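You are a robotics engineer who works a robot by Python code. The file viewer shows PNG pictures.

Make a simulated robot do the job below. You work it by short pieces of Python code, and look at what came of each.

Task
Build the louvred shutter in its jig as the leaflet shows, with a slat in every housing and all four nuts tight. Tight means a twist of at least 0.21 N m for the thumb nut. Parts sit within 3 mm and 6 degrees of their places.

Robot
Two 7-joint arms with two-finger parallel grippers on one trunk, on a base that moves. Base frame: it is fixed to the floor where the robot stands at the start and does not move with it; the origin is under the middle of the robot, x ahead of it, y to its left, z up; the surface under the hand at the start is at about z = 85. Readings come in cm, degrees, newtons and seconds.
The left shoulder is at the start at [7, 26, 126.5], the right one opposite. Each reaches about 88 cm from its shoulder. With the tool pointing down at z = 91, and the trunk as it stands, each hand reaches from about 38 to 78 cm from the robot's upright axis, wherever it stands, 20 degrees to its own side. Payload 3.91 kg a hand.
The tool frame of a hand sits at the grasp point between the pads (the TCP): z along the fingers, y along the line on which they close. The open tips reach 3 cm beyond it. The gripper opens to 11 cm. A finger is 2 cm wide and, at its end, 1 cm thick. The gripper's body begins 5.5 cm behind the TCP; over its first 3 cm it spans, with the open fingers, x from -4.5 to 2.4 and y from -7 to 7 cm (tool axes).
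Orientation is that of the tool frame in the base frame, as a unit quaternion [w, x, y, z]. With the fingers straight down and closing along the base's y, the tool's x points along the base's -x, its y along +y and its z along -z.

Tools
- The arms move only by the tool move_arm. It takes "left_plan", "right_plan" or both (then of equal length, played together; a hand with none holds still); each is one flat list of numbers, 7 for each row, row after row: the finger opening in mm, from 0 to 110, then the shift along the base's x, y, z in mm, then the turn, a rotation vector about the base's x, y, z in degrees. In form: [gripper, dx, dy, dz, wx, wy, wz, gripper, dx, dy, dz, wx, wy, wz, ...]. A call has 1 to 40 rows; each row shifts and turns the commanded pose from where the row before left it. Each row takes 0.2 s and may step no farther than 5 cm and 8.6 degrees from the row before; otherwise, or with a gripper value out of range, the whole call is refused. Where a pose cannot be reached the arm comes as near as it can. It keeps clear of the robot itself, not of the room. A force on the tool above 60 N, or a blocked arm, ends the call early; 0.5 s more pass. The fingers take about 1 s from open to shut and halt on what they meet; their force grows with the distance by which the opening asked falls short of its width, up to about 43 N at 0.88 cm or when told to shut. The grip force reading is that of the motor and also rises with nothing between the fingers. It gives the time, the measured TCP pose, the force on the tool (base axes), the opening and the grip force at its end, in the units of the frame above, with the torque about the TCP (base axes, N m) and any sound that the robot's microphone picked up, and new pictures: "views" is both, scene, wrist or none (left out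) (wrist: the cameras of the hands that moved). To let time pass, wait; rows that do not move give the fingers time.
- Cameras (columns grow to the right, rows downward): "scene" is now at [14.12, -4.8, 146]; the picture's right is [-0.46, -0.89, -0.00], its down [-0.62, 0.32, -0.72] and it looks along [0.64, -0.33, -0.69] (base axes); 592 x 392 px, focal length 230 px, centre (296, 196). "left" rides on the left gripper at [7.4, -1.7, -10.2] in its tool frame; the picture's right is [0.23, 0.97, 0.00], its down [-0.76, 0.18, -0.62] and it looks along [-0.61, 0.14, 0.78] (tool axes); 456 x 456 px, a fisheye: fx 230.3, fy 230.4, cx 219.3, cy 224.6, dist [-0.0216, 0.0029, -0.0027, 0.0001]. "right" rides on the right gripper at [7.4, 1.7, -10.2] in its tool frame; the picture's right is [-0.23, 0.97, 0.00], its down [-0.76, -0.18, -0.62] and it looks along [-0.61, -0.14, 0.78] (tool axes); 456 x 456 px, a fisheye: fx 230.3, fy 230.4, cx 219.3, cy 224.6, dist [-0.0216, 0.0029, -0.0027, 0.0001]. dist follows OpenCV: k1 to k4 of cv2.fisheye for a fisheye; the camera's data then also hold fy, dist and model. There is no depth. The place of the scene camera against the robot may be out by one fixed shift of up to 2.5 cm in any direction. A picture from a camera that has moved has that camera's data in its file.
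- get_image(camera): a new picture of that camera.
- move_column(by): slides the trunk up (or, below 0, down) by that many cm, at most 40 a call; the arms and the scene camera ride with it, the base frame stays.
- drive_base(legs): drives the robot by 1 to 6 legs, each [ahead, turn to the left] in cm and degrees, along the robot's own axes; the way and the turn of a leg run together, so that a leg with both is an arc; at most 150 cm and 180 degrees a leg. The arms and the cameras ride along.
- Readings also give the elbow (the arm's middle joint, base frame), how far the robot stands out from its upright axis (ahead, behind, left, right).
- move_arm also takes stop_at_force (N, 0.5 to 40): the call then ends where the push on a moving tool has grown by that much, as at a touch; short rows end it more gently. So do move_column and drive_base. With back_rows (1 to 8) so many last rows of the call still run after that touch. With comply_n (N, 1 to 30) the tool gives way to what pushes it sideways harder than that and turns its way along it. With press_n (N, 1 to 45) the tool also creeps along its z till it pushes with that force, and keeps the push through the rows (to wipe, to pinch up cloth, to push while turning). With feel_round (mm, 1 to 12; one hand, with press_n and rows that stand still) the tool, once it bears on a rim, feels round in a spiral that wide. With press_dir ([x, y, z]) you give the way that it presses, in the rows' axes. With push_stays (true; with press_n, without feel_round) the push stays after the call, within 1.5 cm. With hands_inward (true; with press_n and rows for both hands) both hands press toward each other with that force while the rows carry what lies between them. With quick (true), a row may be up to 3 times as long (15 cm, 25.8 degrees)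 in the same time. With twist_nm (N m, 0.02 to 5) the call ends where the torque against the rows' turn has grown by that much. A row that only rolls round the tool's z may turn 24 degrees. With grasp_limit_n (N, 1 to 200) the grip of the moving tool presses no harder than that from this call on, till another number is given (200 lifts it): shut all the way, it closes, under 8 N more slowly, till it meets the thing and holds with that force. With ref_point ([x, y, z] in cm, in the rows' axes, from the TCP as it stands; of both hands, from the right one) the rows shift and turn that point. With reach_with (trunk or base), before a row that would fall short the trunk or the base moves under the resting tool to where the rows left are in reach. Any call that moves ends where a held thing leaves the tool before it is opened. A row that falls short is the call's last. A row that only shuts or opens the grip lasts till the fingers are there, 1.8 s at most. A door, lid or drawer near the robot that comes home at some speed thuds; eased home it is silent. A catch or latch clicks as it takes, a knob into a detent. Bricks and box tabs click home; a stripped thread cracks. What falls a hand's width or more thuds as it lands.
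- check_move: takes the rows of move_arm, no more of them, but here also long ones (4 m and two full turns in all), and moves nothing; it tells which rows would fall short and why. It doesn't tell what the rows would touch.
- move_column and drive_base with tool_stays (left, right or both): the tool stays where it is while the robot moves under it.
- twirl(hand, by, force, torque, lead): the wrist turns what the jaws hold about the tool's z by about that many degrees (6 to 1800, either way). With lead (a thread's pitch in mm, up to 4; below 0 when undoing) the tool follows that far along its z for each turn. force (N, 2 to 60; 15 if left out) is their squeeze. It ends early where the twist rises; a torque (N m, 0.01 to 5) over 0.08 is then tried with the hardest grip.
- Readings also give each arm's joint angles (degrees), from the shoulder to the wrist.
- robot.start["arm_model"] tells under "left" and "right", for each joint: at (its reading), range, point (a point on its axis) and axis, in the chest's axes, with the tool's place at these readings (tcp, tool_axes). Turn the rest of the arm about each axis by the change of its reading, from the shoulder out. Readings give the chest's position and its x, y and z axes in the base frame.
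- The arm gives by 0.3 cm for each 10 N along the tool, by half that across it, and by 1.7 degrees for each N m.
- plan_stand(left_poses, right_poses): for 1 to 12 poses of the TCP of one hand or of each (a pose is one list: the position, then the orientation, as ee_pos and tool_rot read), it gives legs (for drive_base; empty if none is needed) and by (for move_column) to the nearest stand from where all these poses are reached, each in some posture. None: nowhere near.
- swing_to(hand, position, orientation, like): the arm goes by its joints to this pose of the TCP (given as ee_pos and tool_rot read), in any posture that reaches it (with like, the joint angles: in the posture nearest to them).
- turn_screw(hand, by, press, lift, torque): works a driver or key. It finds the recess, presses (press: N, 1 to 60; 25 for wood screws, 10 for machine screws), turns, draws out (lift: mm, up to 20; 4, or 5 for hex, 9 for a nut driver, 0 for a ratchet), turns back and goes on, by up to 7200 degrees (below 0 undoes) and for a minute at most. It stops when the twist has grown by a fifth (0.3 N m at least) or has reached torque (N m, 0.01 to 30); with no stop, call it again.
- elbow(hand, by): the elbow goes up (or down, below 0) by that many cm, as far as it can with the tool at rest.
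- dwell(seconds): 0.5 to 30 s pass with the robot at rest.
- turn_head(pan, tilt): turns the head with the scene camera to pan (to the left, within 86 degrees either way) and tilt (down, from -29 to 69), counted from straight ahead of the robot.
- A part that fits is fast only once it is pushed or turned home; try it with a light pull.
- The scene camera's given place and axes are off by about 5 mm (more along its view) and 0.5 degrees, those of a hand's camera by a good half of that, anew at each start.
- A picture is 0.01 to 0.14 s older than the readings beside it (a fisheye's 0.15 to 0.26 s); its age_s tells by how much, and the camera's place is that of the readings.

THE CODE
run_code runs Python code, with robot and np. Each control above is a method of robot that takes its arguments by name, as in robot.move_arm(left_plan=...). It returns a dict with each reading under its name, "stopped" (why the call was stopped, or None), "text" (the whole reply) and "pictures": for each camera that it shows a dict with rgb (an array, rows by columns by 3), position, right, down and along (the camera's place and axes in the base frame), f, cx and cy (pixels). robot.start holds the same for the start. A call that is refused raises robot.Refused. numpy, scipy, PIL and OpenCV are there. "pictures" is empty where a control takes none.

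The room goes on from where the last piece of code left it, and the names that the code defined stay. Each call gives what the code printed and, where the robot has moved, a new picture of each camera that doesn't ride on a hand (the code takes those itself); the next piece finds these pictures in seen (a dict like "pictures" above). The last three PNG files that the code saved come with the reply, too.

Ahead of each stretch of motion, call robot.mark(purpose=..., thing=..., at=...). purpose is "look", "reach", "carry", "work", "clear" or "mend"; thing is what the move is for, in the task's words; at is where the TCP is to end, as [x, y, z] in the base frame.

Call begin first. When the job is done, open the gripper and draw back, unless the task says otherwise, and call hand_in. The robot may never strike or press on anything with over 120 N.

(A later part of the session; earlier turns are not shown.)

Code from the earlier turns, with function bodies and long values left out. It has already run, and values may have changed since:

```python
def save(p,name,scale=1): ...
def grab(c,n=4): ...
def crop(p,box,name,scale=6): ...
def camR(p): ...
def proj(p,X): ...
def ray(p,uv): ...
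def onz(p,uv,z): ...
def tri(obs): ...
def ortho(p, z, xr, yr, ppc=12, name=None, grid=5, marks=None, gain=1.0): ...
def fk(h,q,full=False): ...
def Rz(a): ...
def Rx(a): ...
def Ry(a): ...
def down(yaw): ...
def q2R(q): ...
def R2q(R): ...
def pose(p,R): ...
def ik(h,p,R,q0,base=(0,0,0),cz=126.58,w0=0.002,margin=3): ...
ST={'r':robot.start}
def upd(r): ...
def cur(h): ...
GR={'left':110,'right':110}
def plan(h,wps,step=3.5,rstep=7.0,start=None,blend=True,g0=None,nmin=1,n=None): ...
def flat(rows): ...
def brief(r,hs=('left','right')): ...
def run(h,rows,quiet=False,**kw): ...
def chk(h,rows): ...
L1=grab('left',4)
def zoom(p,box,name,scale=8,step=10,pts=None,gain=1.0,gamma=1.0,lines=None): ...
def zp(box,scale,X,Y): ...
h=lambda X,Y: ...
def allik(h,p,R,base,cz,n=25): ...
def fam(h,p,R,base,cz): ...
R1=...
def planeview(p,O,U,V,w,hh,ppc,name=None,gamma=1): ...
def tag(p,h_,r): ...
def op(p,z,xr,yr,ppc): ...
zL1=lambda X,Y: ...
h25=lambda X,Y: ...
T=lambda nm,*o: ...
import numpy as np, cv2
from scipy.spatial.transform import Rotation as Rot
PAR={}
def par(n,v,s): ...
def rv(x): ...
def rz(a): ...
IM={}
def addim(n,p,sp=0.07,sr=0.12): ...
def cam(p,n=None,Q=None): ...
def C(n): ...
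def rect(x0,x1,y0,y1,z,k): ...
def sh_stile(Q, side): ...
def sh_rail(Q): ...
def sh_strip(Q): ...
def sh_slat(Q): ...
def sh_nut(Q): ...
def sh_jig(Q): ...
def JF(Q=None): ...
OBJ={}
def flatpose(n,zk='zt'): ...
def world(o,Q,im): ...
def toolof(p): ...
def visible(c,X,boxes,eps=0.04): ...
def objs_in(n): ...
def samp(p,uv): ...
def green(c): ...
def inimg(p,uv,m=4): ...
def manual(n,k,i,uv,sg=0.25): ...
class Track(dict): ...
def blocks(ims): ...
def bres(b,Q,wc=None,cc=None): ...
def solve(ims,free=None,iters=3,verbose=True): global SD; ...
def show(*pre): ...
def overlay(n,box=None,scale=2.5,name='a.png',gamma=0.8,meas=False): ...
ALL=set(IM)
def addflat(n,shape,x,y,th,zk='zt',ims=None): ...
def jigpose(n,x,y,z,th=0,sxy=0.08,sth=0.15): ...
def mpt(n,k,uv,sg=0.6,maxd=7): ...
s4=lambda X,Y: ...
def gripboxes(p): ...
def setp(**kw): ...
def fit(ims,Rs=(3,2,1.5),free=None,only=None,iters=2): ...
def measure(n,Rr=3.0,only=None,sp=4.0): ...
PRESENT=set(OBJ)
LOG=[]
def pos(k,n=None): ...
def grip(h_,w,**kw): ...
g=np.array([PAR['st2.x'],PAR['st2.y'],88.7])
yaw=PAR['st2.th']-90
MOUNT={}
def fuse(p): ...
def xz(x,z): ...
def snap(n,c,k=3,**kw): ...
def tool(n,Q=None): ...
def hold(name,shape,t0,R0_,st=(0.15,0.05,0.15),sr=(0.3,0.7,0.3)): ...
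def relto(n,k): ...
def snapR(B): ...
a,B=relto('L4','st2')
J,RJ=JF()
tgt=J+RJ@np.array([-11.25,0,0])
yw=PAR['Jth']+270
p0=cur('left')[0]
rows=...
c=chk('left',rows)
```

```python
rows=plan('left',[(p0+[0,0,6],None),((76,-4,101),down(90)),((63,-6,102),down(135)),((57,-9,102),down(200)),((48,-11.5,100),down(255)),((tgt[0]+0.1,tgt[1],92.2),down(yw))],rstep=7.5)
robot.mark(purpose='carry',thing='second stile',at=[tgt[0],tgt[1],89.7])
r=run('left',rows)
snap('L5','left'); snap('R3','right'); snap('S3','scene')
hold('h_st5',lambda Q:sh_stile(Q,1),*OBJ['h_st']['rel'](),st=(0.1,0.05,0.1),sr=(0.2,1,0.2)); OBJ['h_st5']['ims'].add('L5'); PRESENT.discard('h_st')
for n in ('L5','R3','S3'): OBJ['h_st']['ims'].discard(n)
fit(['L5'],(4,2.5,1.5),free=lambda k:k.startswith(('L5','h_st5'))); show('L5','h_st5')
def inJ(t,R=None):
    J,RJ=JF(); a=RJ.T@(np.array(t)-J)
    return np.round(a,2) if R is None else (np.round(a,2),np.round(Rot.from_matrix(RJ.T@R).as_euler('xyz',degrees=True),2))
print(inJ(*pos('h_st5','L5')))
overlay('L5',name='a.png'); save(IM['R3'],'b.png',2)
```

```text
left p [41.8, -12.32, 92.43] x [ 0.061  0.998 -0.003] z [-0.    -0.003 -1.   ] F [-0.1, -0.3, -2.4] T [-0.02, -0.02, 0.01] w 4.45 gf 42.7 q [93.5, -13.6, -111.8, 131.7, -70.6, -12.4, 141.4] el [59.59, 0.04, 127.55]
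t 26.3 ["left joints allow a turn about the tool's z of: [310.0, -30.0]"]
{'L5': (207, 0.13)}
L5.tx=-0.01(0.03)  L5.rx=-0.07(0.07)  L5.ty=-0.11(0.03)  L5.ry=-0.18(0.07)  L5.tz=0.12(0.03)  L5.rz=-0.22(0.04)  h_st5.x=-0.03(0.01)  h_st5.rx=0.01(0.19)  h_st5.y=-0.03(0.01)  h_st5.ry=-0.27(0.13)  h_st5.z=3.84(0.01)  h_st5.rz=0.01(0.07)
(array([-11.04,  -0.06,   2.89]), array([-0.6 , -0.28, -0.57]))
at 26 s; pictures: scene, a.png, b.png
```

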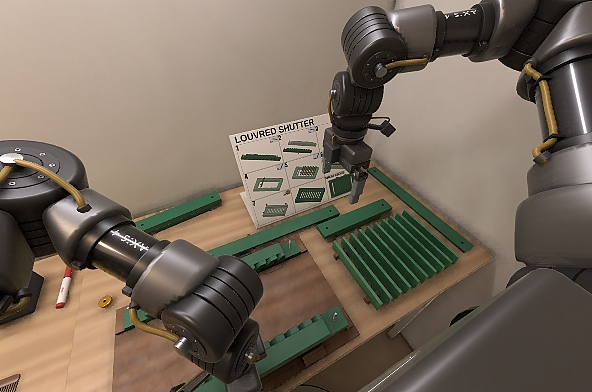

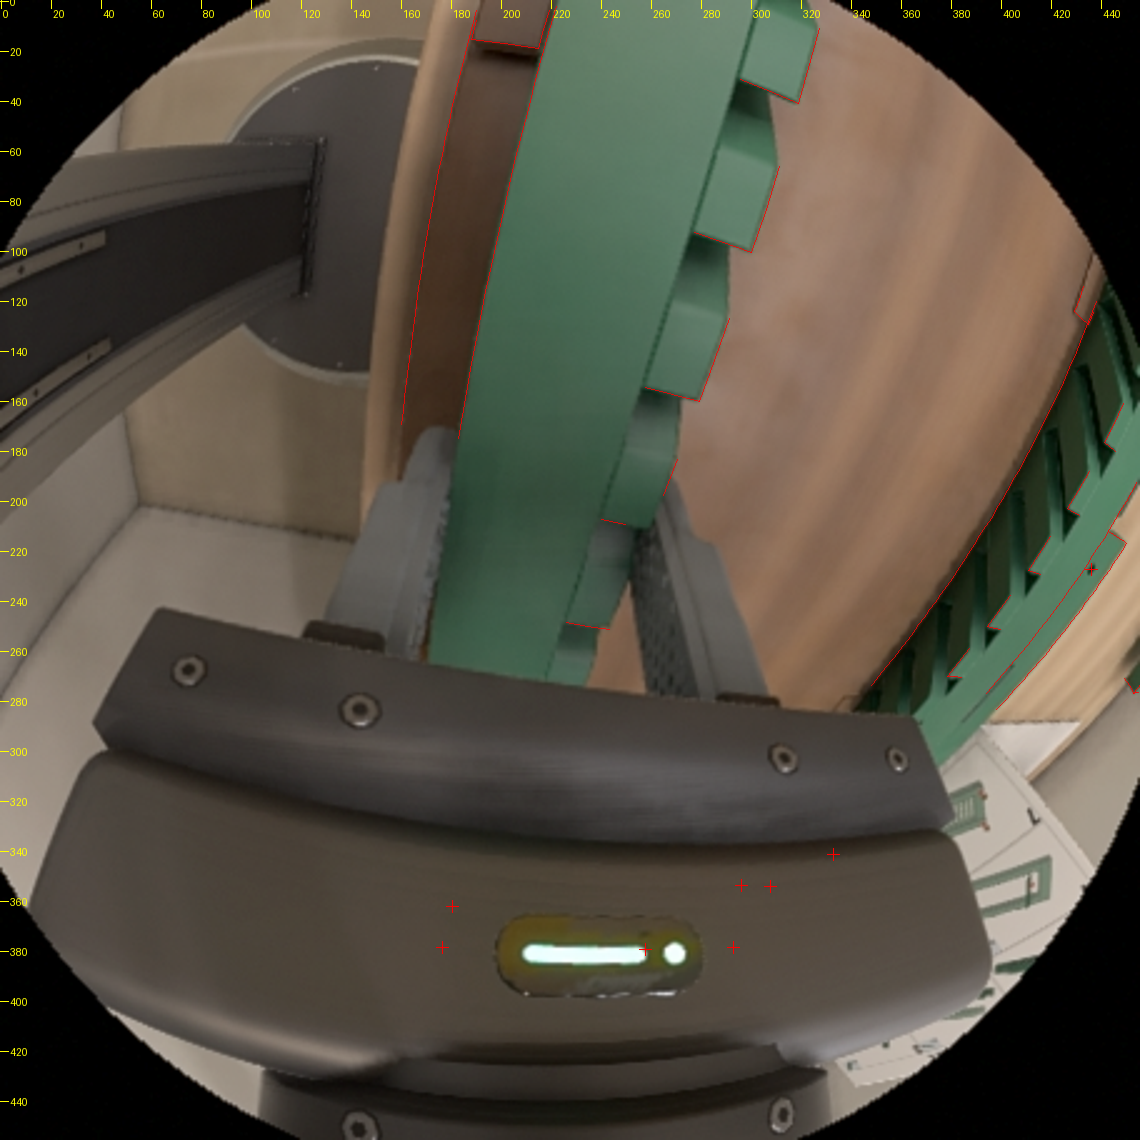

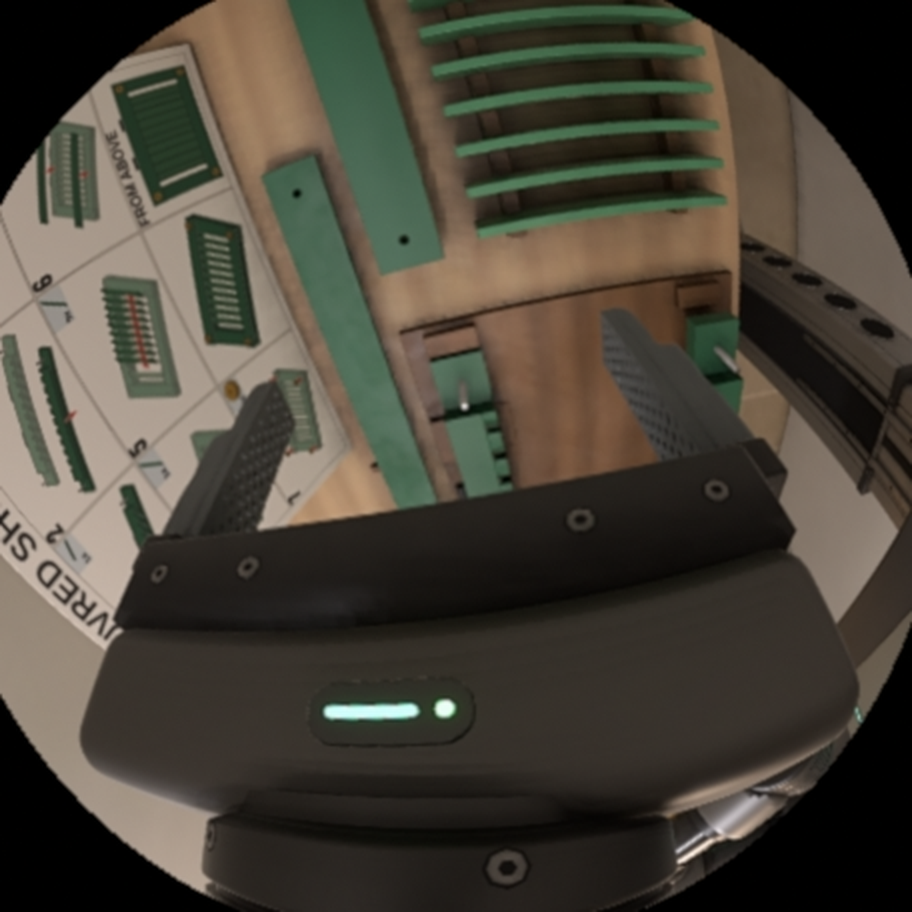

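```python
def share(name,ref,others):
    o=OBJ[name]; f0=o.setdefault('pose0',o['pose']); m=o.setdefault('ref',{})
    for n in others: m[n]=ref; o['ims'].add(n)
    o['pose']=lambda Q,im,f0=f0,m=m: f0(Q,m.get(im,im))
share('h_st5','L5',['R3','S3'])
def armocc(r):
    B=[]
    for h_ in ('left','right'):
        q=r[h_+'_joint angles']; p_,R_,pts=fk(h_,q,True); b=r['robot x, y, heading']; Rb=Rz(b[2]); c=np.array(r['chest position'])
        W=[Rb@a+c for a in (pts[1],pts[3],pts[4],pts[5],pts[6])]
        for a,b_,rad in zip(W[:-1],W[1:],(8,7.5,6,5)):
            d=b_-a; L=np.linalg.norm(d); z=d/L; x=np.cross(z,[0.3,0.5,0.8]); x/=np.linalg.norm(x)
            B.append((a,np.stack([x,np.cross(z,x),z],1),np.array([-rad,-rad,-4]),np.array([rad,rad,L+4])))
        t=np.array(r[h_+'_ee_pos']); R=q2R(r[h_+'_tool_rot']); w=r[h_+'_gripper_width']/2+2
        B+=[(t,R,np.array([-5,-7.5,-14.]),np.array([3,7.5,-5.])),(t,R,np.array([-1.5,-w,-6]),np.array([1.5,w,3.3])),(t,R,np.array([2,-4,-15.]),np.array([10.5,4,-8.5]))]
    return B
IM['S3']['occ']=armocc(ST['r'])
NEW=['L5','R3','S3']; ALL|=set(NEW)
fit(NEW,(3,2),free=lambda k:k.startswith(('L5','R3','S3','h_st5')))
fit(ALL,(1.5,)); show(''); show('left','right','L5','h_st5')
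print(inJ(*pos('h_st5','L5')))
overlay('R3',(300,110,400,220),10,name='a.png'); overlay('S3',(180,280,380,392),7,name='b.png')
```

```text
{'L5': (207, 0.13), 'R3': (872, 0.18), 'S3': (815, 0.1)}
{'R3': (867, 0.17), 'L0': (361, 0.22), 'L3': (478, 0.13), 'L1': (265, 0.14), 'R0': (943, 0.17), 'S1': (954, 0.12), 'S3': (810, 0.08), 'L2': (459, 0.16), 'L4': (392, 0.14), 'S2': (1183, 0.09), 'R2': (888, 0.16), 'R1': (698, 0.15), 'L5': (207, 0.11)}
zt=84.89(0.08)  zj=85.81(0.08)  Jx=52.86(0.03)  Jy=-12.92(0.03)  Jth=-3.15(0.07)  Ws=4.50(0.01)  Ls=44.97(0.05)  Hs=3.39(0.02)  Hl=1.70(0.02)  lap=4.99(0.01)  hd=1.15(0.20)  h0=12.87(0.15)  pitch=3.20(0.00)  mouth=1.40(0.30)  sy=39.98(0.05)  sx=22.51(0.04)  Hstud=5.57(0.05)  Wr=4.88(0.01)  Lr=26.95(0.04)  Wc=4.47(0.01)  Lc=44.94(0.05)  Hc=0.80(0.20)  Lsl=20.18(0.03)  Tsl=0.78(0.01)  Wsl=3.46(0.06)  Dn=2.70(0.20)  Hn=1.37(0.03)  jX=15.55(0.02)  jY=24.99(0.03)  bo0=13.61(0.03)  bo1=15.34(0.02)  by0=11.04(0.02)  by1=15.93(0.03)  bh=0.98(0.02)  be0=9.08(0.03)  be1=13.46(0.03)  bey0=22.63(0.03)  bey1=24.52(0.03)  bi0=7.53(0.02)  bi1=8.79(0.03)  bih=0.26(0.03)  zs1=86.51(0.08)  zs2=86.15(0.15)  zsl=88.90(0.08)
left.tx=0.12(0.03)  left.rx=0.05(0.06)  left.ty=-0.23(0.06)  left.ry=0.04(0.07)  left.tz=0.10(0.06)  left.rz=0.36(0.07)  right.tx=0.07(0.06)  right.rx=-0.25(0.08)  right.ty=0.24(0.07)  right.ry=0.14(0.08)  right.tz=-0.13(0.08)  right.rz=0.20(0.08)  L5.tx=-0.00(0.05)  L5.rx=0.04(0.08)  L5.ty=-0.06(0.05)  L5.ry=-0.17(0.08)  L5.tz=0.08(0.04)  L5.rz=-0.15(0.06)  h_st5.x=-0.05(0.04)  h_st5.rx=-0.01(0.19)  h_st5.y=-0.02(0.03)  h_st5.ry=0.15(0.11)  h_st5.z=3.86(0.07)  h_st5.rz=-0.09(0.08)
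(array([-11.02,  -0.05,   2.85]), array([-0.07, -0.29, -0.39]))
at 26 s; pictures: a.png, b.png
```

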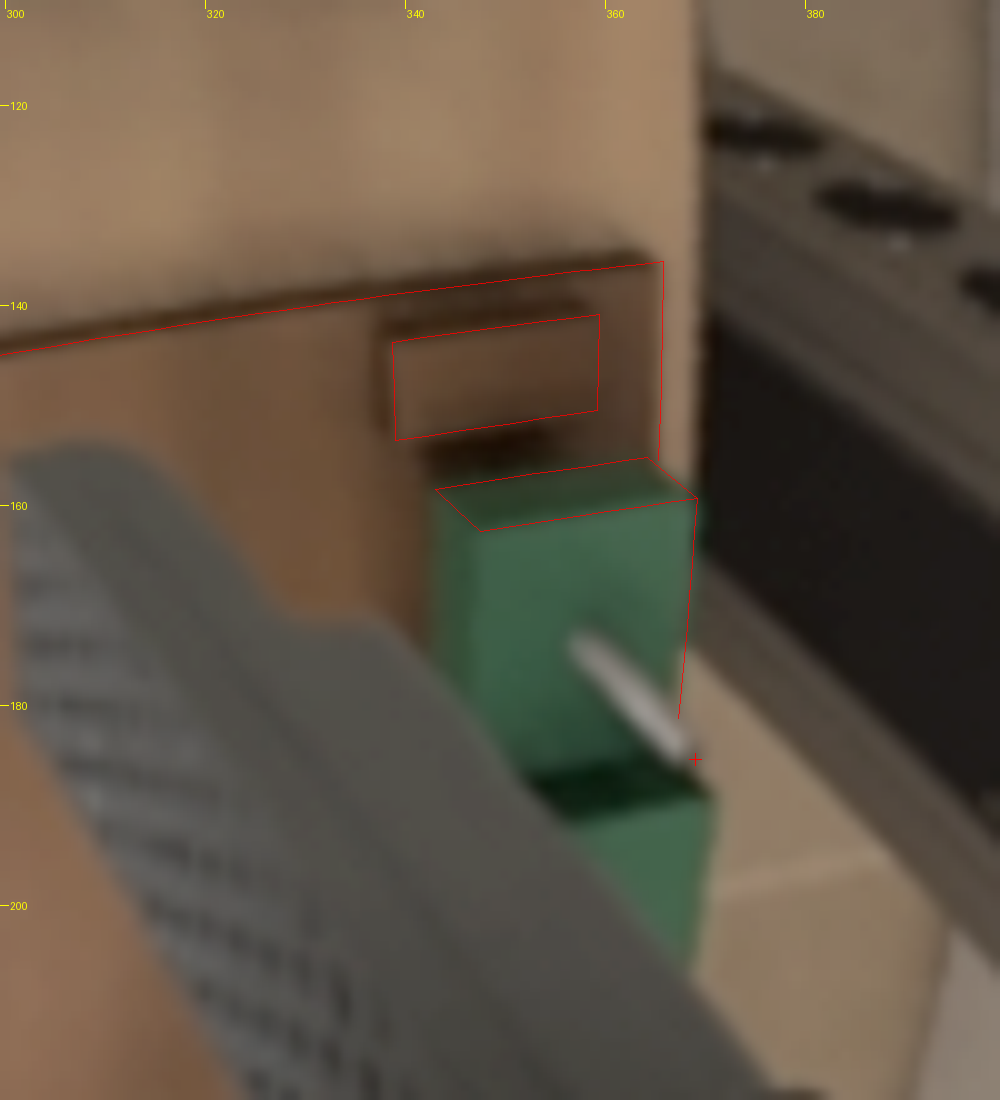

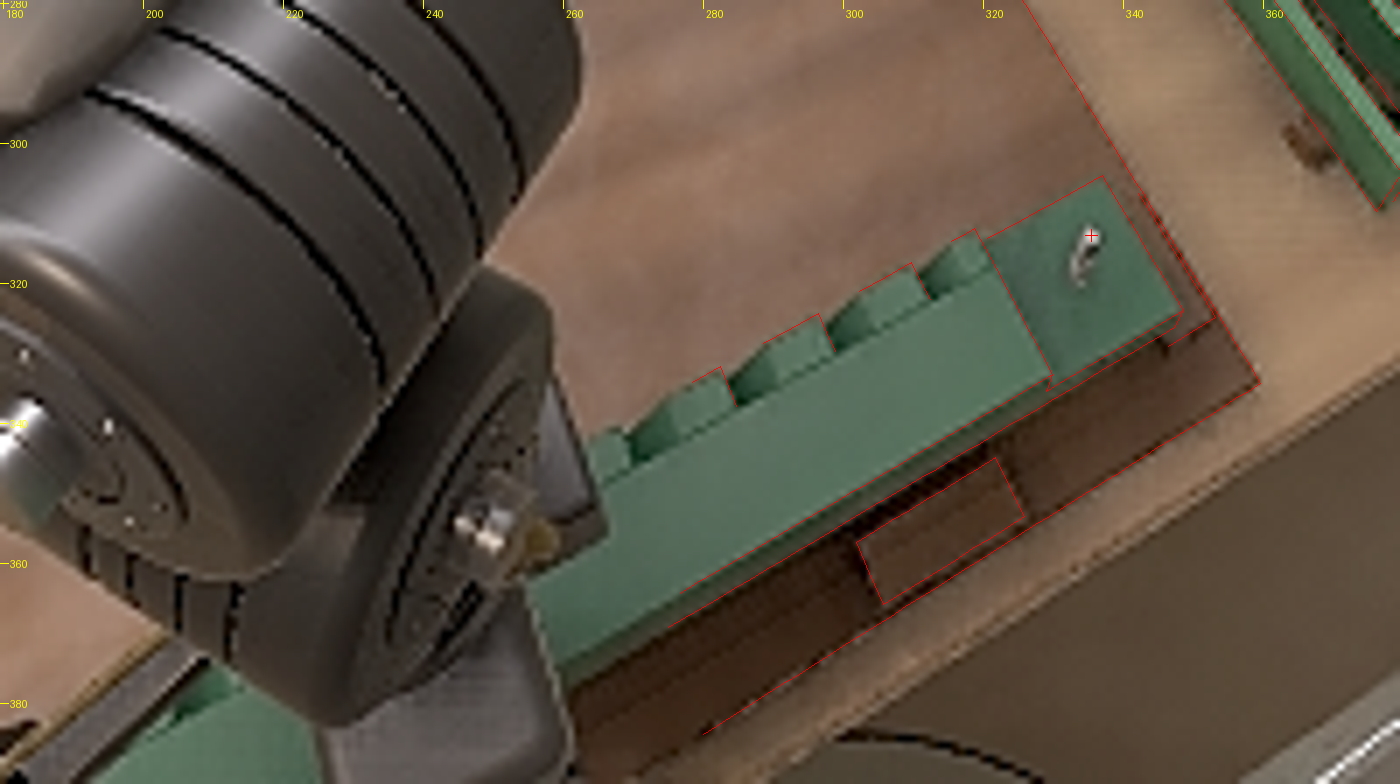

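```python
def toolfor(name,t_,R_):
    a,B=OBJ[name]['rel'](); Rt=R_@B.T; return np.array(t_)-Rt@a,Rt
def Jp(x,y,z):
    J,RJ=JF(); return J+RJ@np.array([x,y,z],float)
RJ=JF()[1]
def held_now(name,h_,n):
    "pose of the held part now: picture n's fit, carried on by the readings"
    t,R=tool(n); p=IM[n]; tc,Rc=cur(h_); t2=t+(tc-p['tp']); R2=Rc@p['tR'].T@R; a,B=OBJ[name]['rel'](); return t2+R2@a,R2@B
wp=[toolfor('h_st5',Jp(-11.17,-0.02,1.5),RJ),toolfor('h_st5',Jp(-11.2,-0.02,0.6),RJ),toolfor('h_st5',Jp(-11.22,-0.02,-0.25),RJ)]
rows=plan('left',wp,step=0.45,start=tool('L5'),blend=False)
print(np.round(rows,2))
r=run('left',rows,stop_at_force=7)
print(inJ(*held_now('h_st5','left','L5')))
```

```text
[[ 0.   -0.21  0.06 -2.21  0.01  0.05  0.06]
 [ 0.   -0.43  0.12 -4.41  0.03  0.09  0.13]
 [ 0.   -0.43  0.12 -4.41  0.03  0.09  0.13]
 [ 0.   -0.3   0.07 -4.42  0.02  0.05  0.07]
 [ 0.   -0.15  0.01 -4.43  0.    0.    0.  ]
 [ 0.   -0.13  0.01 -4.43  0.    0.    0.  ]
 [ 0.   -0.1   0.01 -4.43  0.    0.    0.  ]
 [ 0.   -0.05  0.   -2.22  0.    0.    0.  ]]
STOPPED: stopped in row 7 (left hand): the force on the tool changed by as much as was asked; the commanded pose now lies on the row's line, as far along as the tool got
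left p [41.63, -12.2, 90.47] x [0.048 0.999 0.006] z [-0.006  0.006 -1.   ] F [0.5, 0.7, -2.4] T [0.0, 0.01, -0.05] w 4.45 gf 43.1 q [90.6, -14.0, -114.1, 129.8, -70.6, -14.2, 140.5] el [59.61, -0.22, 125.32]
t 28.3 ["left joints allow a turn about the tool's z of: [310.0, -30.0]", "stopped in row 7 (left hand): the force on the tool changed by as much as was asked; the commanded pose now lies on the row's line, as far along as the tool got"]
(array([-11.22,   0.09,   0.89]), array([0.41, 0.05, 0.34]))
at 28 s; pictures: scene
```

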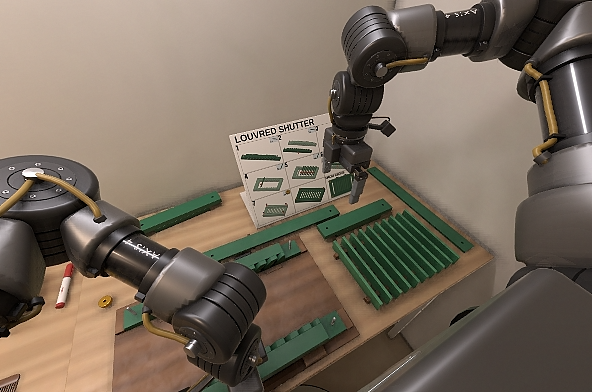

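```python
def rehold(old,new,st=(0.1,0.05,0.1),sr=(0.2,1,0.2)):
    hold(new,OBJ[old]['shape'],*OBJ[old]['rel'](),st=st,sr=sr); PRESENT.discard(old)
def look(names,held=None,Rs=(3,2,1.5),extra=()):
    "names: {image name: camera}; first is the holding hand"
    for n,c in names.items():
        snap(n,c)
        if c=='scene': IM[n]['occ']=armocc(ST['r'])
    ns=list(names)
    if held: share(held,ns[0],ns[1:])
    pre=tuple(n+'.' for n in ns)+((held+'.',) if held else ())+tuple(extra)
    fit(ns,Rs,free=lambda k:k.startswith(pre)); ALL.update(ns)
    show(ns[0]+'.',*([held+'.'] if held else []),*extra)
    if held: print('in jig frame',inJ(*pos(held,ns[0])))
rehold('h_st5','h_st6',sr=(0.2,2,0.2))
look({'L6':'left','R4':'right','S4':'scene'},'h_st6')
overlay('L6',(100,0,456,300),3.5,name='a.png'); overlay('R4',(300,110,400,220),10,name='b.png'); overlay('S4',(180,280,380,392),7,name='c.png')
```

```text
{'L6': (208, 0.19), 'R4': (876, 0.16), 'S4': (817, 0.09)}
h_st6.x=-0.03(0.01)  h_st6.rx=0.01(0.19)  h_st6.y=-0.01(0.01)  h_st6.ry=0.49(0.10)  h_st6.z=3.86(0.01)  h_st6.rz=-0.12(0.05)  L6.tx=-0.08(0.02)  L6.rx=0.18(0.08)  L6.ty=-0.01(0.02)  L6.ry=-0.00(0.06)  L6.tz=-0.06(0.03)  L6.rz=0.03(0.04)
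in jig frame (array([-11.36,   0.16,   0.71]), array([1.04, 0.26, 0.63]))
at 28 s; pictures: a.png, b.png, c.png
```

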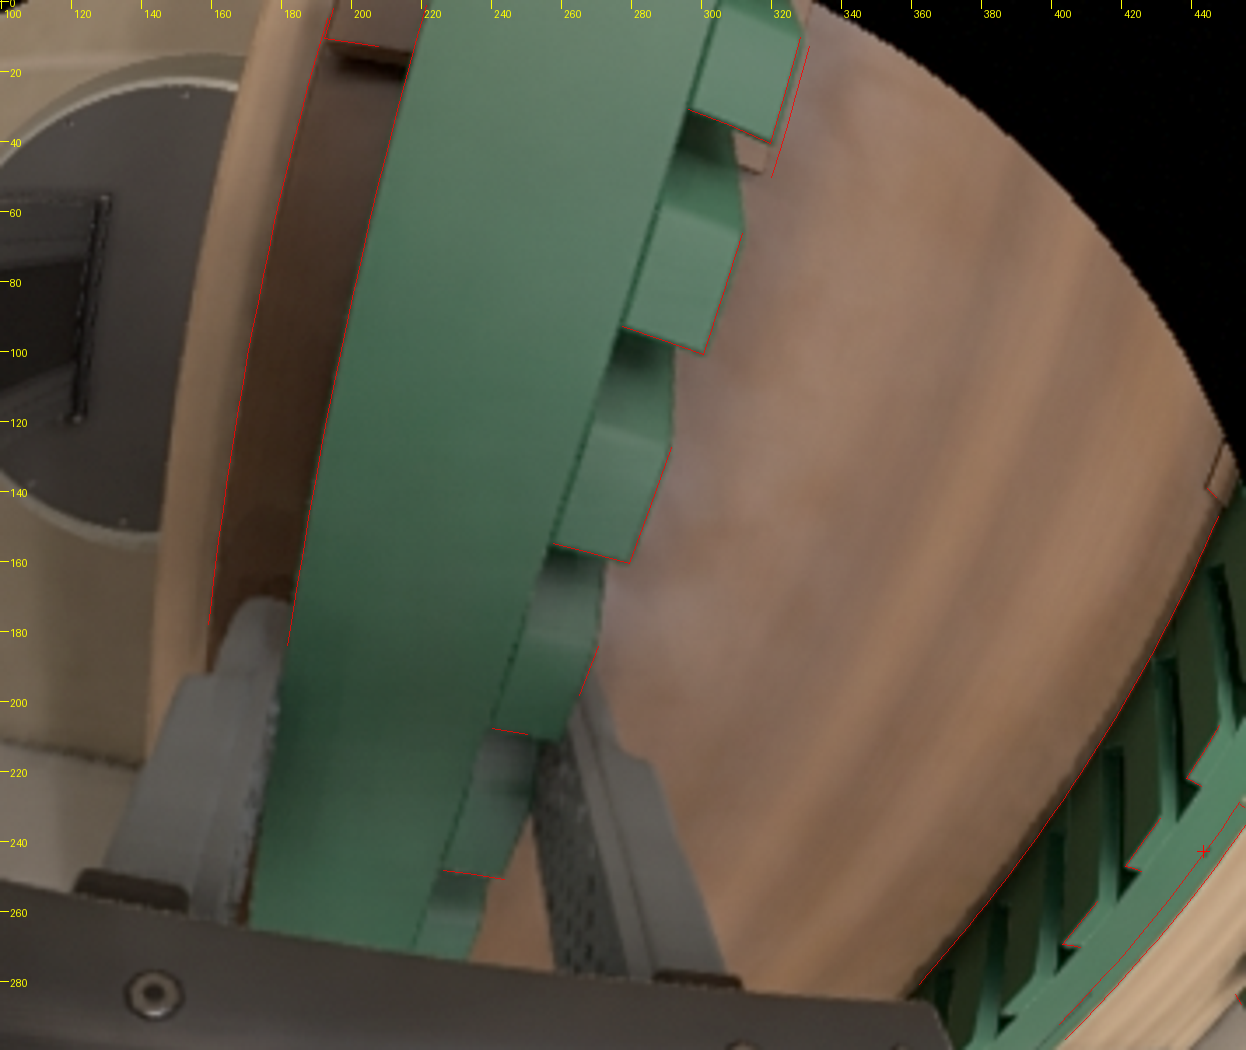

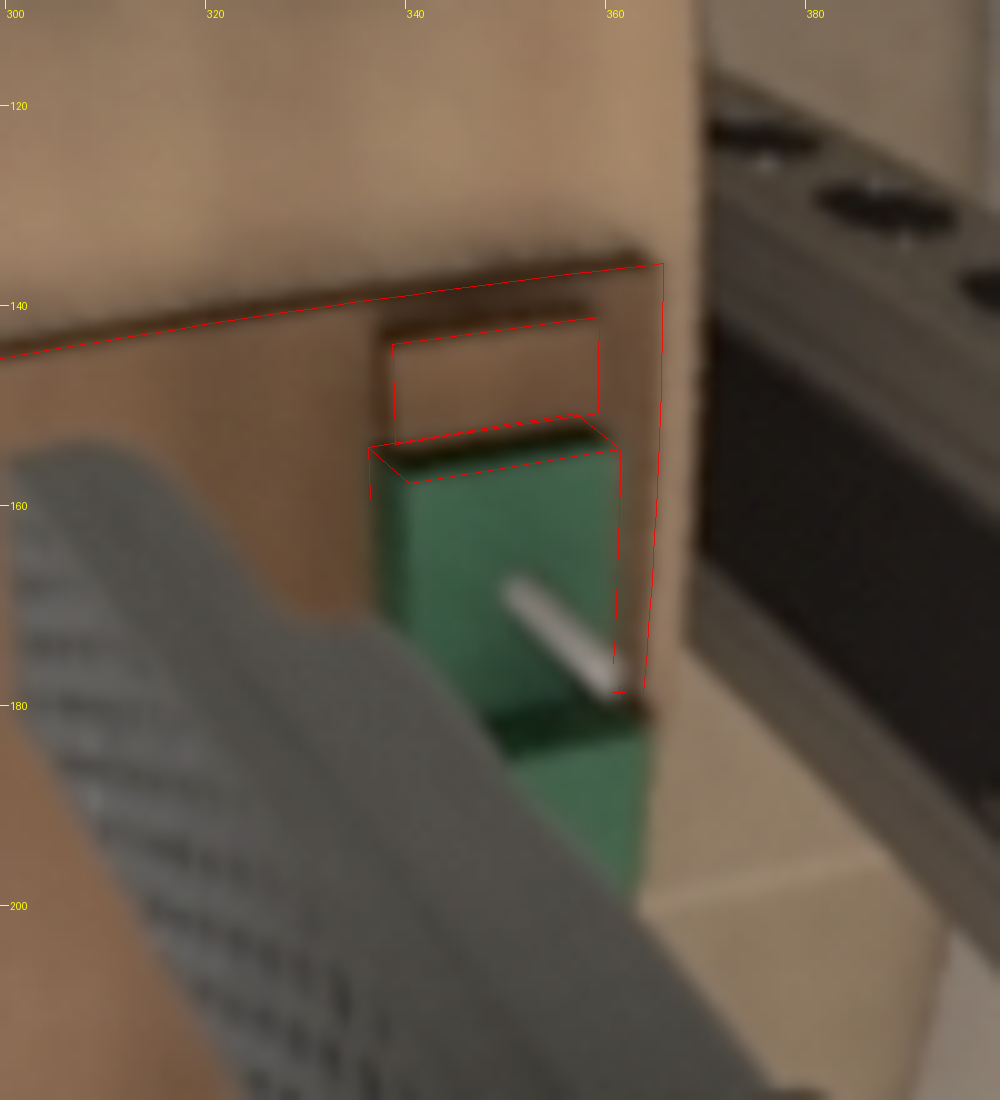

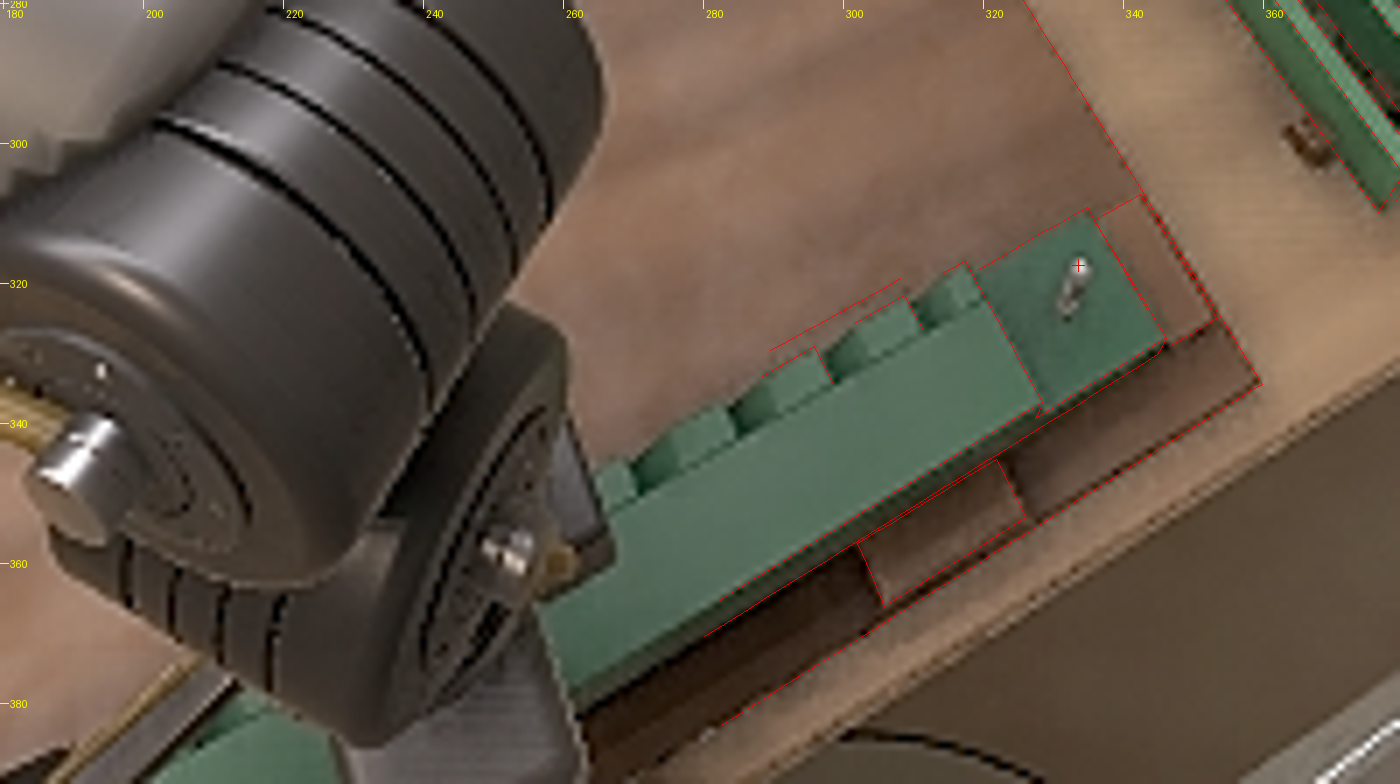

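```python
nm='h_st6'
wp=[toolfor(nm,Jp(-11.05,-0.04,0.85),RJ@Rx(0.8)@Rz(0.1)),toolfor(nm,Jp(-11.05,-0.06,0.55),RJ@Rx(0.3)),toolfor(nm,Jp(-11.28,-0.04,0.5),RJ@Rx(0.3)),toolfor(nm,Jp(-11.25,-0.02,-0.3),RJ@Rx(0.3))]
rows=plan('left',wp,step=0.25,start=tool('L6'),blend=False)
r=run('left',rows,stop_at_force=8)
print(inJ(*held_now(nm,'left','L6')))
rehold('h_st6','h_st7',sr=(0.2,2,0.2))
look({'L7':'left','R5':'right','S5':'scene'},'h_st7')
overlay('L7',(100,0,456,300),3.5,name='a.png'); overlay('R5',(300,110,400,220),10,name='b.png')
```

```text
STOPPED: stopped in row 8 (left hand): the force on the tool changed by as much as was asked; the commanded pose now lies on the row's line, as far along as the tool got
left p [41.68, -12.39, 90.01] x [ 0.057  0.998 -0.018] z [ 0.001 -0.018 -1.   ] F [0.1, 1.3, -2.1] T [0.03, -0.01, 0.0] w 4.45 gf 42.5 q [89.6, -13.4, -114.7, 129.7, -70.3, -16.6, 139.3] el [60.1, 0.26, 124.77]
t 30.4 ["left joints allow a turn about the tool's z of: [310.0, -30.0]", "stopped in row 8 (left hand): the force on the tool changed by as much as was asked; the commanded pose now lies on the row's line, as far along as the tool got"]
(array([-11.27,  -0.12,   0.25]), array([-0.32, -0.18,  0.14]))
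{'L7': (203, 0.19), 'R5': (873, 0.17), 'S5': (829, 0.08)}
h_st7.x=-0.01(0.01)  h_st7.rx=0.01(0.19)  h_st7.y=-0.01(0.01)  h_st7.ry=0.08(0.10)  h_st7.z=3.83(0.01)  h_st7.rz=-0.09(0.05)  L7.tx=-0.05(0.02)  L7.rx=0.11(0.08)  L7.ty=-0.01(0.02)  L7.ry=-0.09(0.07)  L7.tz=-0.14(0.03)  L7.rz=0.01(0.05)
in jig frame (array([-11.18,  -0.08,   0.21]), array([-0.34, -0.27,  0.17]))
at 30 s; pictures: scene, a.png, b.png
```

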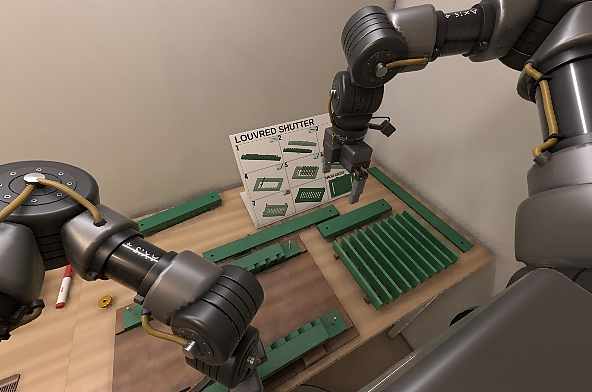

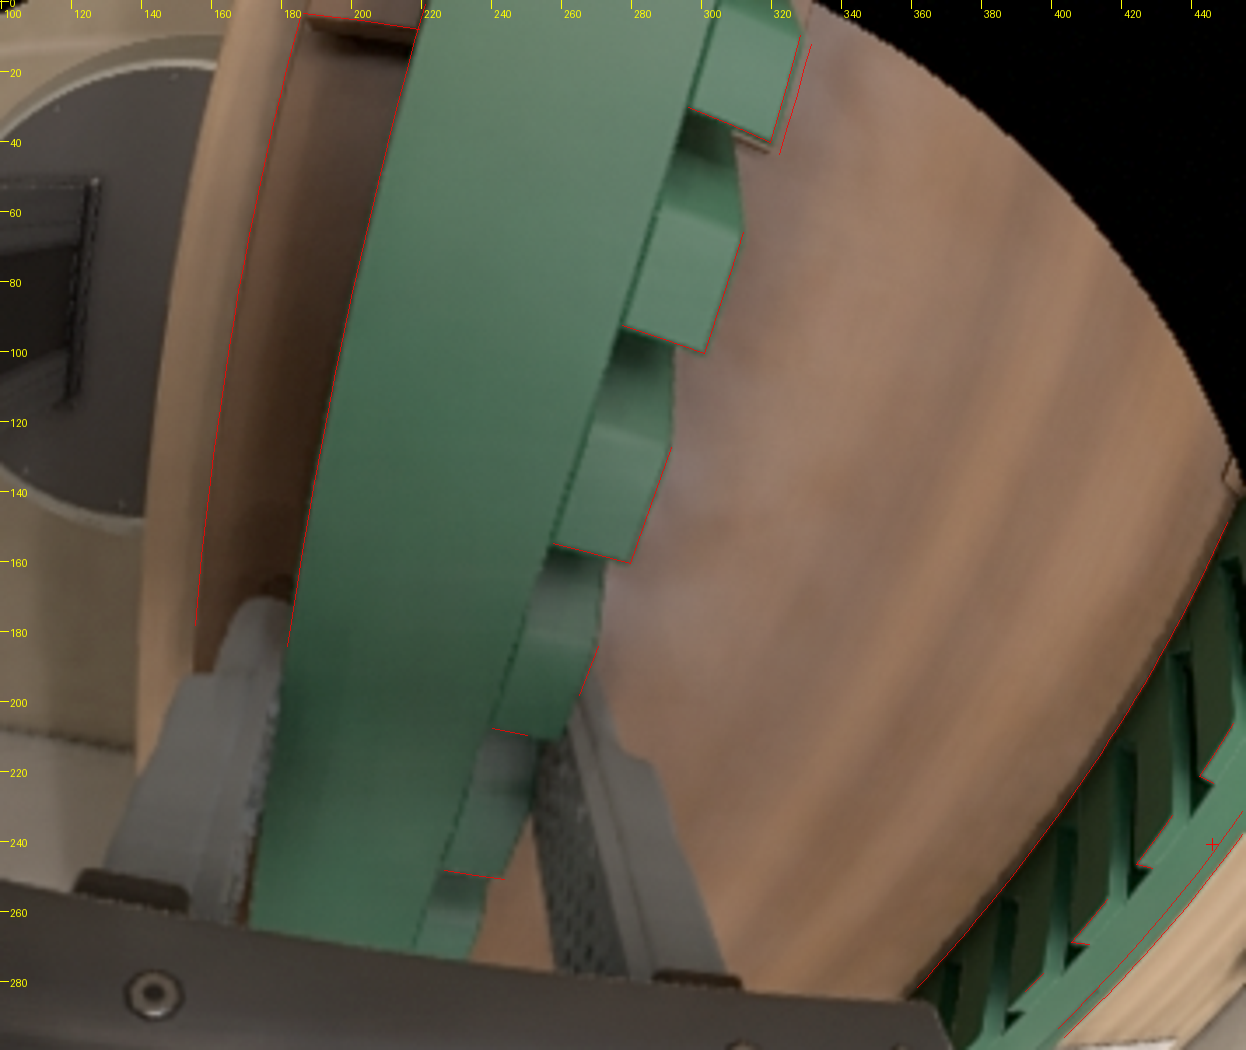

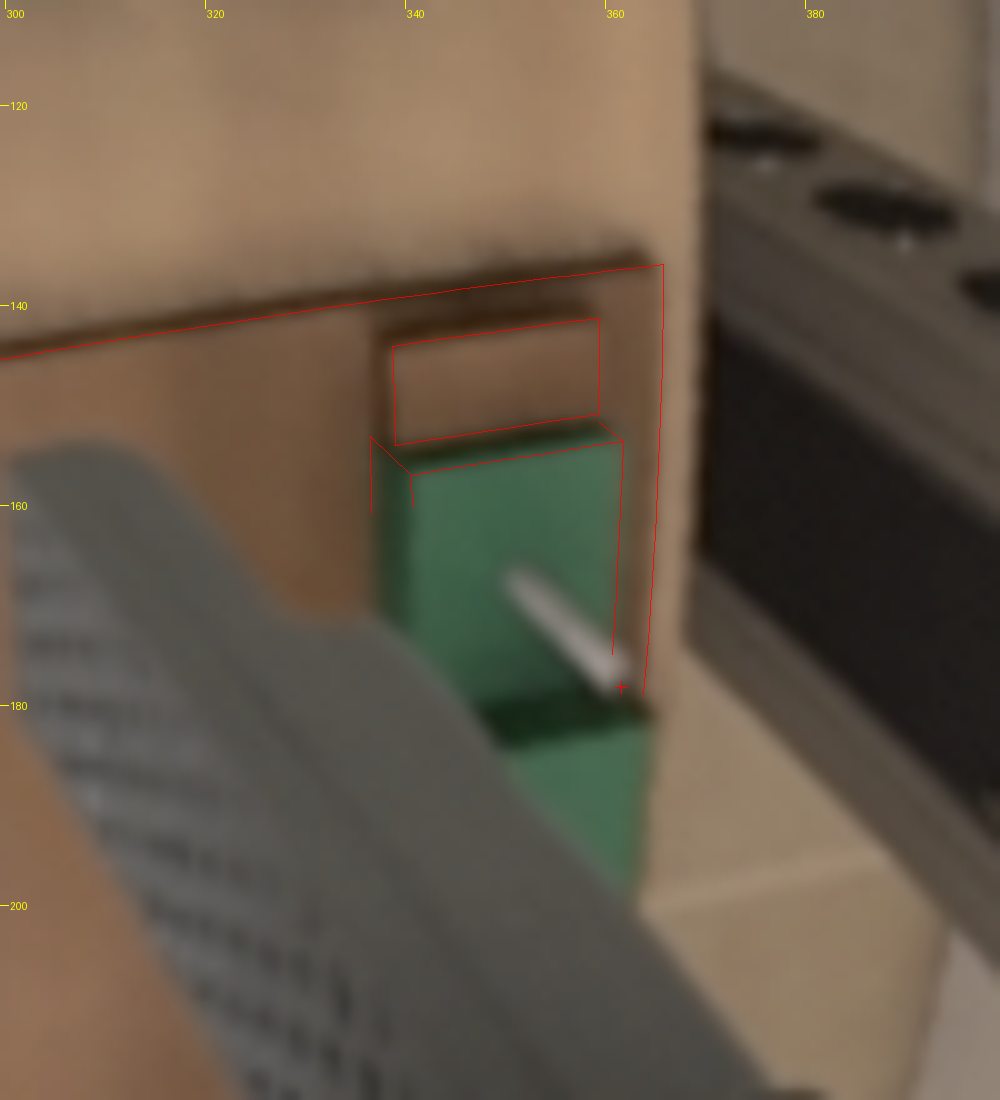

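```python
d=RJ@np.array([-1.2,0.3,0])
r=run('left',[[0,d[0],d[1],-1,0.3,0,-0.1],[0,0,0,-2,0.2,0,0],[0,0,0,-2,0,0,0],[0,0,0,0,0,0,0],[0,0,0,0,0,0,0]])
print(inJ(*held_now('h_st7','left','L7')))
rehold('h_st7','h_st8',sr=(0.2,2,0.2))
look({'L8':'left','R6':'right','S6':'scene'},'h_st8')
```

```text
left p [41.72, -12.36, 89.91] x [ 0.054  0.998 -0.017] z [ 0.005 -0.017 -1.   ] F [1.5, 1.7, 9.5] T [-0.38, -0.19, 0.05] w 4.45 gf 42.6 q [89.5, -13.5, -114.8, 129.8, -70.4, -16.9, 139.6] el [59.61, -0.09, 124.42]
t 31.4 ["left joints allow a turn about the tool's z of: [310.0, -30.0]"]
(array([-11.13,  -0.04,   0.11]), array([-0.26, -0.51,  0.33]))
{'L8': (202, 0.19), 'R6': (876, 0.16), 'S6': (828, 0.08)}
h_st8.x=-0.02(0.01)  h_st8.rx=0.02(0.19)  h_st8.y=-0.01(0.01)  h_st8.ry=-0.24(0.10)  h_st8.z=3.83(0.01)  h_st8.rz=0.02(0.05)  L8.tx=-0.14(0.02)  L8.rx=0.08(0.08)  L8.ty=0.02(0.02)  L8.ry=-0.03(0.07)  L8.tz=-0.10(0.03)  L8.rz=-0.01(0.05)
in jig frame (array([-11.24,  -0.07,   0.16]), array([-0.54, -0.46,  0.29]))
at 31 s; pictures: scene
```

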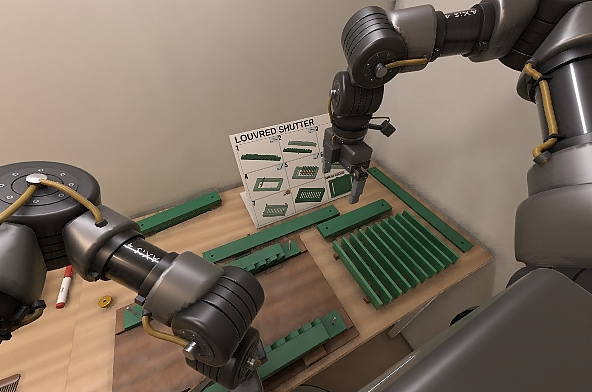

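```python
d=RJ@np.array([-2.2,0.3,0])
r=run('left',[[0,0,0,3,0,0,0],[0,d[0],d[1],0,0,0.3,-0.5],[0,0,0,0,0,0,0],[0,0,0,-2,0,0,0],[0,0,0,-2,0,0,0],[0,0,0,0,0,0,0],[0,0,0,0,0,0,0]])
print(inJ(*held_now('h_st8','left','L8')))
rehold('h_st8','h_st9',sr=(0.2,2,0.2))
look({'L9':'left','R7':'right','S7':'scene'},'h_st9')
```

```text
left p [41.57, -12.24, 89.92] x [ 0.058  0.998 -0.009] z [-0.006 -0.008 -1.   ] F [4.2, 2.3, 9.7] T [-0.1, 0.06, 0.25] w 4.45 gf 42.7 q [89.3, -13.5, -114.7, 129.3, -70.4, -16.1, 138.9] el [59.74, 0.11, 124.19]
t 32.9 ["left joints allow a turn about the tool's z of: [310.0, -30.0]"]
(array([-11.45,   0.07,   0.17]), array([-0.07,  0.2 ,  0.04]))
{'L9': (203, 0.18), 'R7': (872, 0.16), 'S7': (819, 0.08)}
h_st9.x=-0.01(0.01)  h_st9.rx=-0.01(0.19)  h_st9.y=-0.01(0.01)  h_st9.ry=0.15(0.10)  h_st9.z=3.82(0.01)  h_st9.rz=0.12(0.05)  L9.tx=-0.01(0.02)  L9.rx=0.04(0.08)  L9.ty=-0.09(0.02)  L9.ry=0.09(0.06)  L9.tz=-0.15(0.03)  L9.rz=0.02(0.05)
in jig frame (array([-11.35,  -0.02,   0.11]), array([ 0.04,  0.35, -0.01]))
at 33 s; pictures: scene
```

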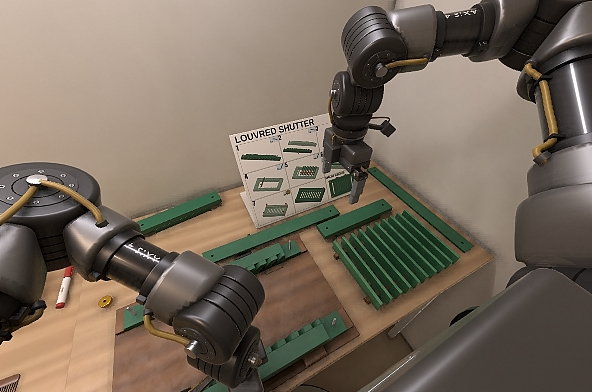

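```python
import re
CMD={}
CMD['right']=[cur('right')[0],down(85.0)]
HIST=[]
def run(h,rows,quiet=False,**kw):
    rows=np.asarray(rows,float)
    for i in range(0,len(rows),40):
        ch=rows[i:i+40]
        r=upd(robot.move_arm(**{h+'_plan':flat(ch)},**kw)); k=len(ch); fr=None
        if r['stopped']:
            m=re.search(r'row (\d+)',r['stopped'])
            if m: k=int(m.group(1))-1; fr=True
        if h in CMD:
            p,R=CMD[h]
            for row in ch[:k]: p=p+row[1:4]/10; R=rv(row[4:7])@R
            if fr:
                d=ch[k,1:4]/10; u=np.clip((cur(h)[0]-p)@d/max(d@d,1e-9),-3,1); p=p+u*d; R=rv(ch[k,4:7]*max(u,0))@R
            CMD[h]=[p,R]
        if r['stopped']: break
    GR[h]=float(rows[-1][0]) if not r['stopped'] else float(ch[min(k,len(ch)-1)][0])
    if not quiet:
        brief(r,(h,))
        if h in CMD:
            e=cur(h)[0]-CMD[h][0]; er=np.degrees(Rot.from_matrix(cur(h)[1]@CMD[h][1].T).as_rotvec()); print('   meas-cmd',np.round(e,2),np.round(er,2)); HIST.append((h,e,er,r[h+'_contact_force']))
    return r
def cplan(h,wps,**kw): return plan(h,wps,start=tuple(CMD[h]),**kw)
d=RJ@np.array([1.7,0,0])
robot.mark(purpose='clear',thing='second stile',at=[56,4,108])
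p,R=cur('left'); CMD['left']=[p+np.array([-0.06,-0.03,-0.35]),rv([0.17,-0.1,-0.42])@R]
r=run('left',[[0,0,0,3.3,0,0,0],[0,d[0],d[1],0,0,0,0.4],[66,0,0,0,0,0,0]])
p=CMD['left'][0]
rows=cplan('left',[(p+[0,0,6],None),((47,-7,104),None,70),((56,4,108),down(270),72)])
c=chk('left',rows)
if 'every row' in c['text']: r=run('left',rows)
PRESENT.discard('h_st9')
OBJ['st2p']=dict(shape=lambda Q:sh_stile(Q,1),pose=jigpose('st2p',lambda Q:-Q['sx']/2,lambda Q:0,lambda Q:0),ims=set()); PRESENT.add('st2p')
look({'L10':'left','R8':'right','S8':'scene'},extra=('st2p',))
overlay('L10',name='a.png')
```

```text
left p [41.51, -12.4, 89.68] x [ 0.058  0.998 -0.009] z [-0.006 -0.008 -1.   ] F [-0.7, -0.1, -0.2] T [0.0, 0.01, 0.01] w 6.56 gf 0.1 q [89.1, -13.5, -114.9, 129.3, -70.4, -16.2, 139.0] el [59.54, 0.46, 124.29]
t 33.8 ["left joints allow a turn about the tool's z of: [310.0, -30.0]"]
   meas-cmd [-0.17 -0.12 -0.22] [-0.17  0.1   0.02]
check: every row is in reach
left p [55.85, 4.04, 107.82] x [0.006 1.    0.001] z [-0.004  0.001 -1.   ] F [0.0, 0.0, -0.1] T [0.0, 0.02, -0.03] w 7.17 gf 0.0 q [116.3, 27.5, -106.2, 134.6, -71.1, 14.3, 108.0] el [56.36, 26.84, 141.18]
t 37.0 ["left joints allow a turn about the tool's z of: [280.0, -60.0]"]
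   meas-cmd [-0.15  0.04 -0.18] [ 0.08  0.24 -0.32]
{'L10': (438, 0.17), 'R8': (880, 0.16), 'S8': (1079, 0.09)}
st2p.x=-0.07(0.01)  st2p.y=-0.05(0.01)  st2p.th=-0.03(0.04)  L10.tx=0.02(0.02)  L10.rx=-0.09(0.05)  L10.ty=-0.02(0.03)  L10.ry=0.20(0.04)  L10.tz=0.07(0.02)  L10.rz=-0.02(0.02)
at 37 s; pictures: scene, a.png
```

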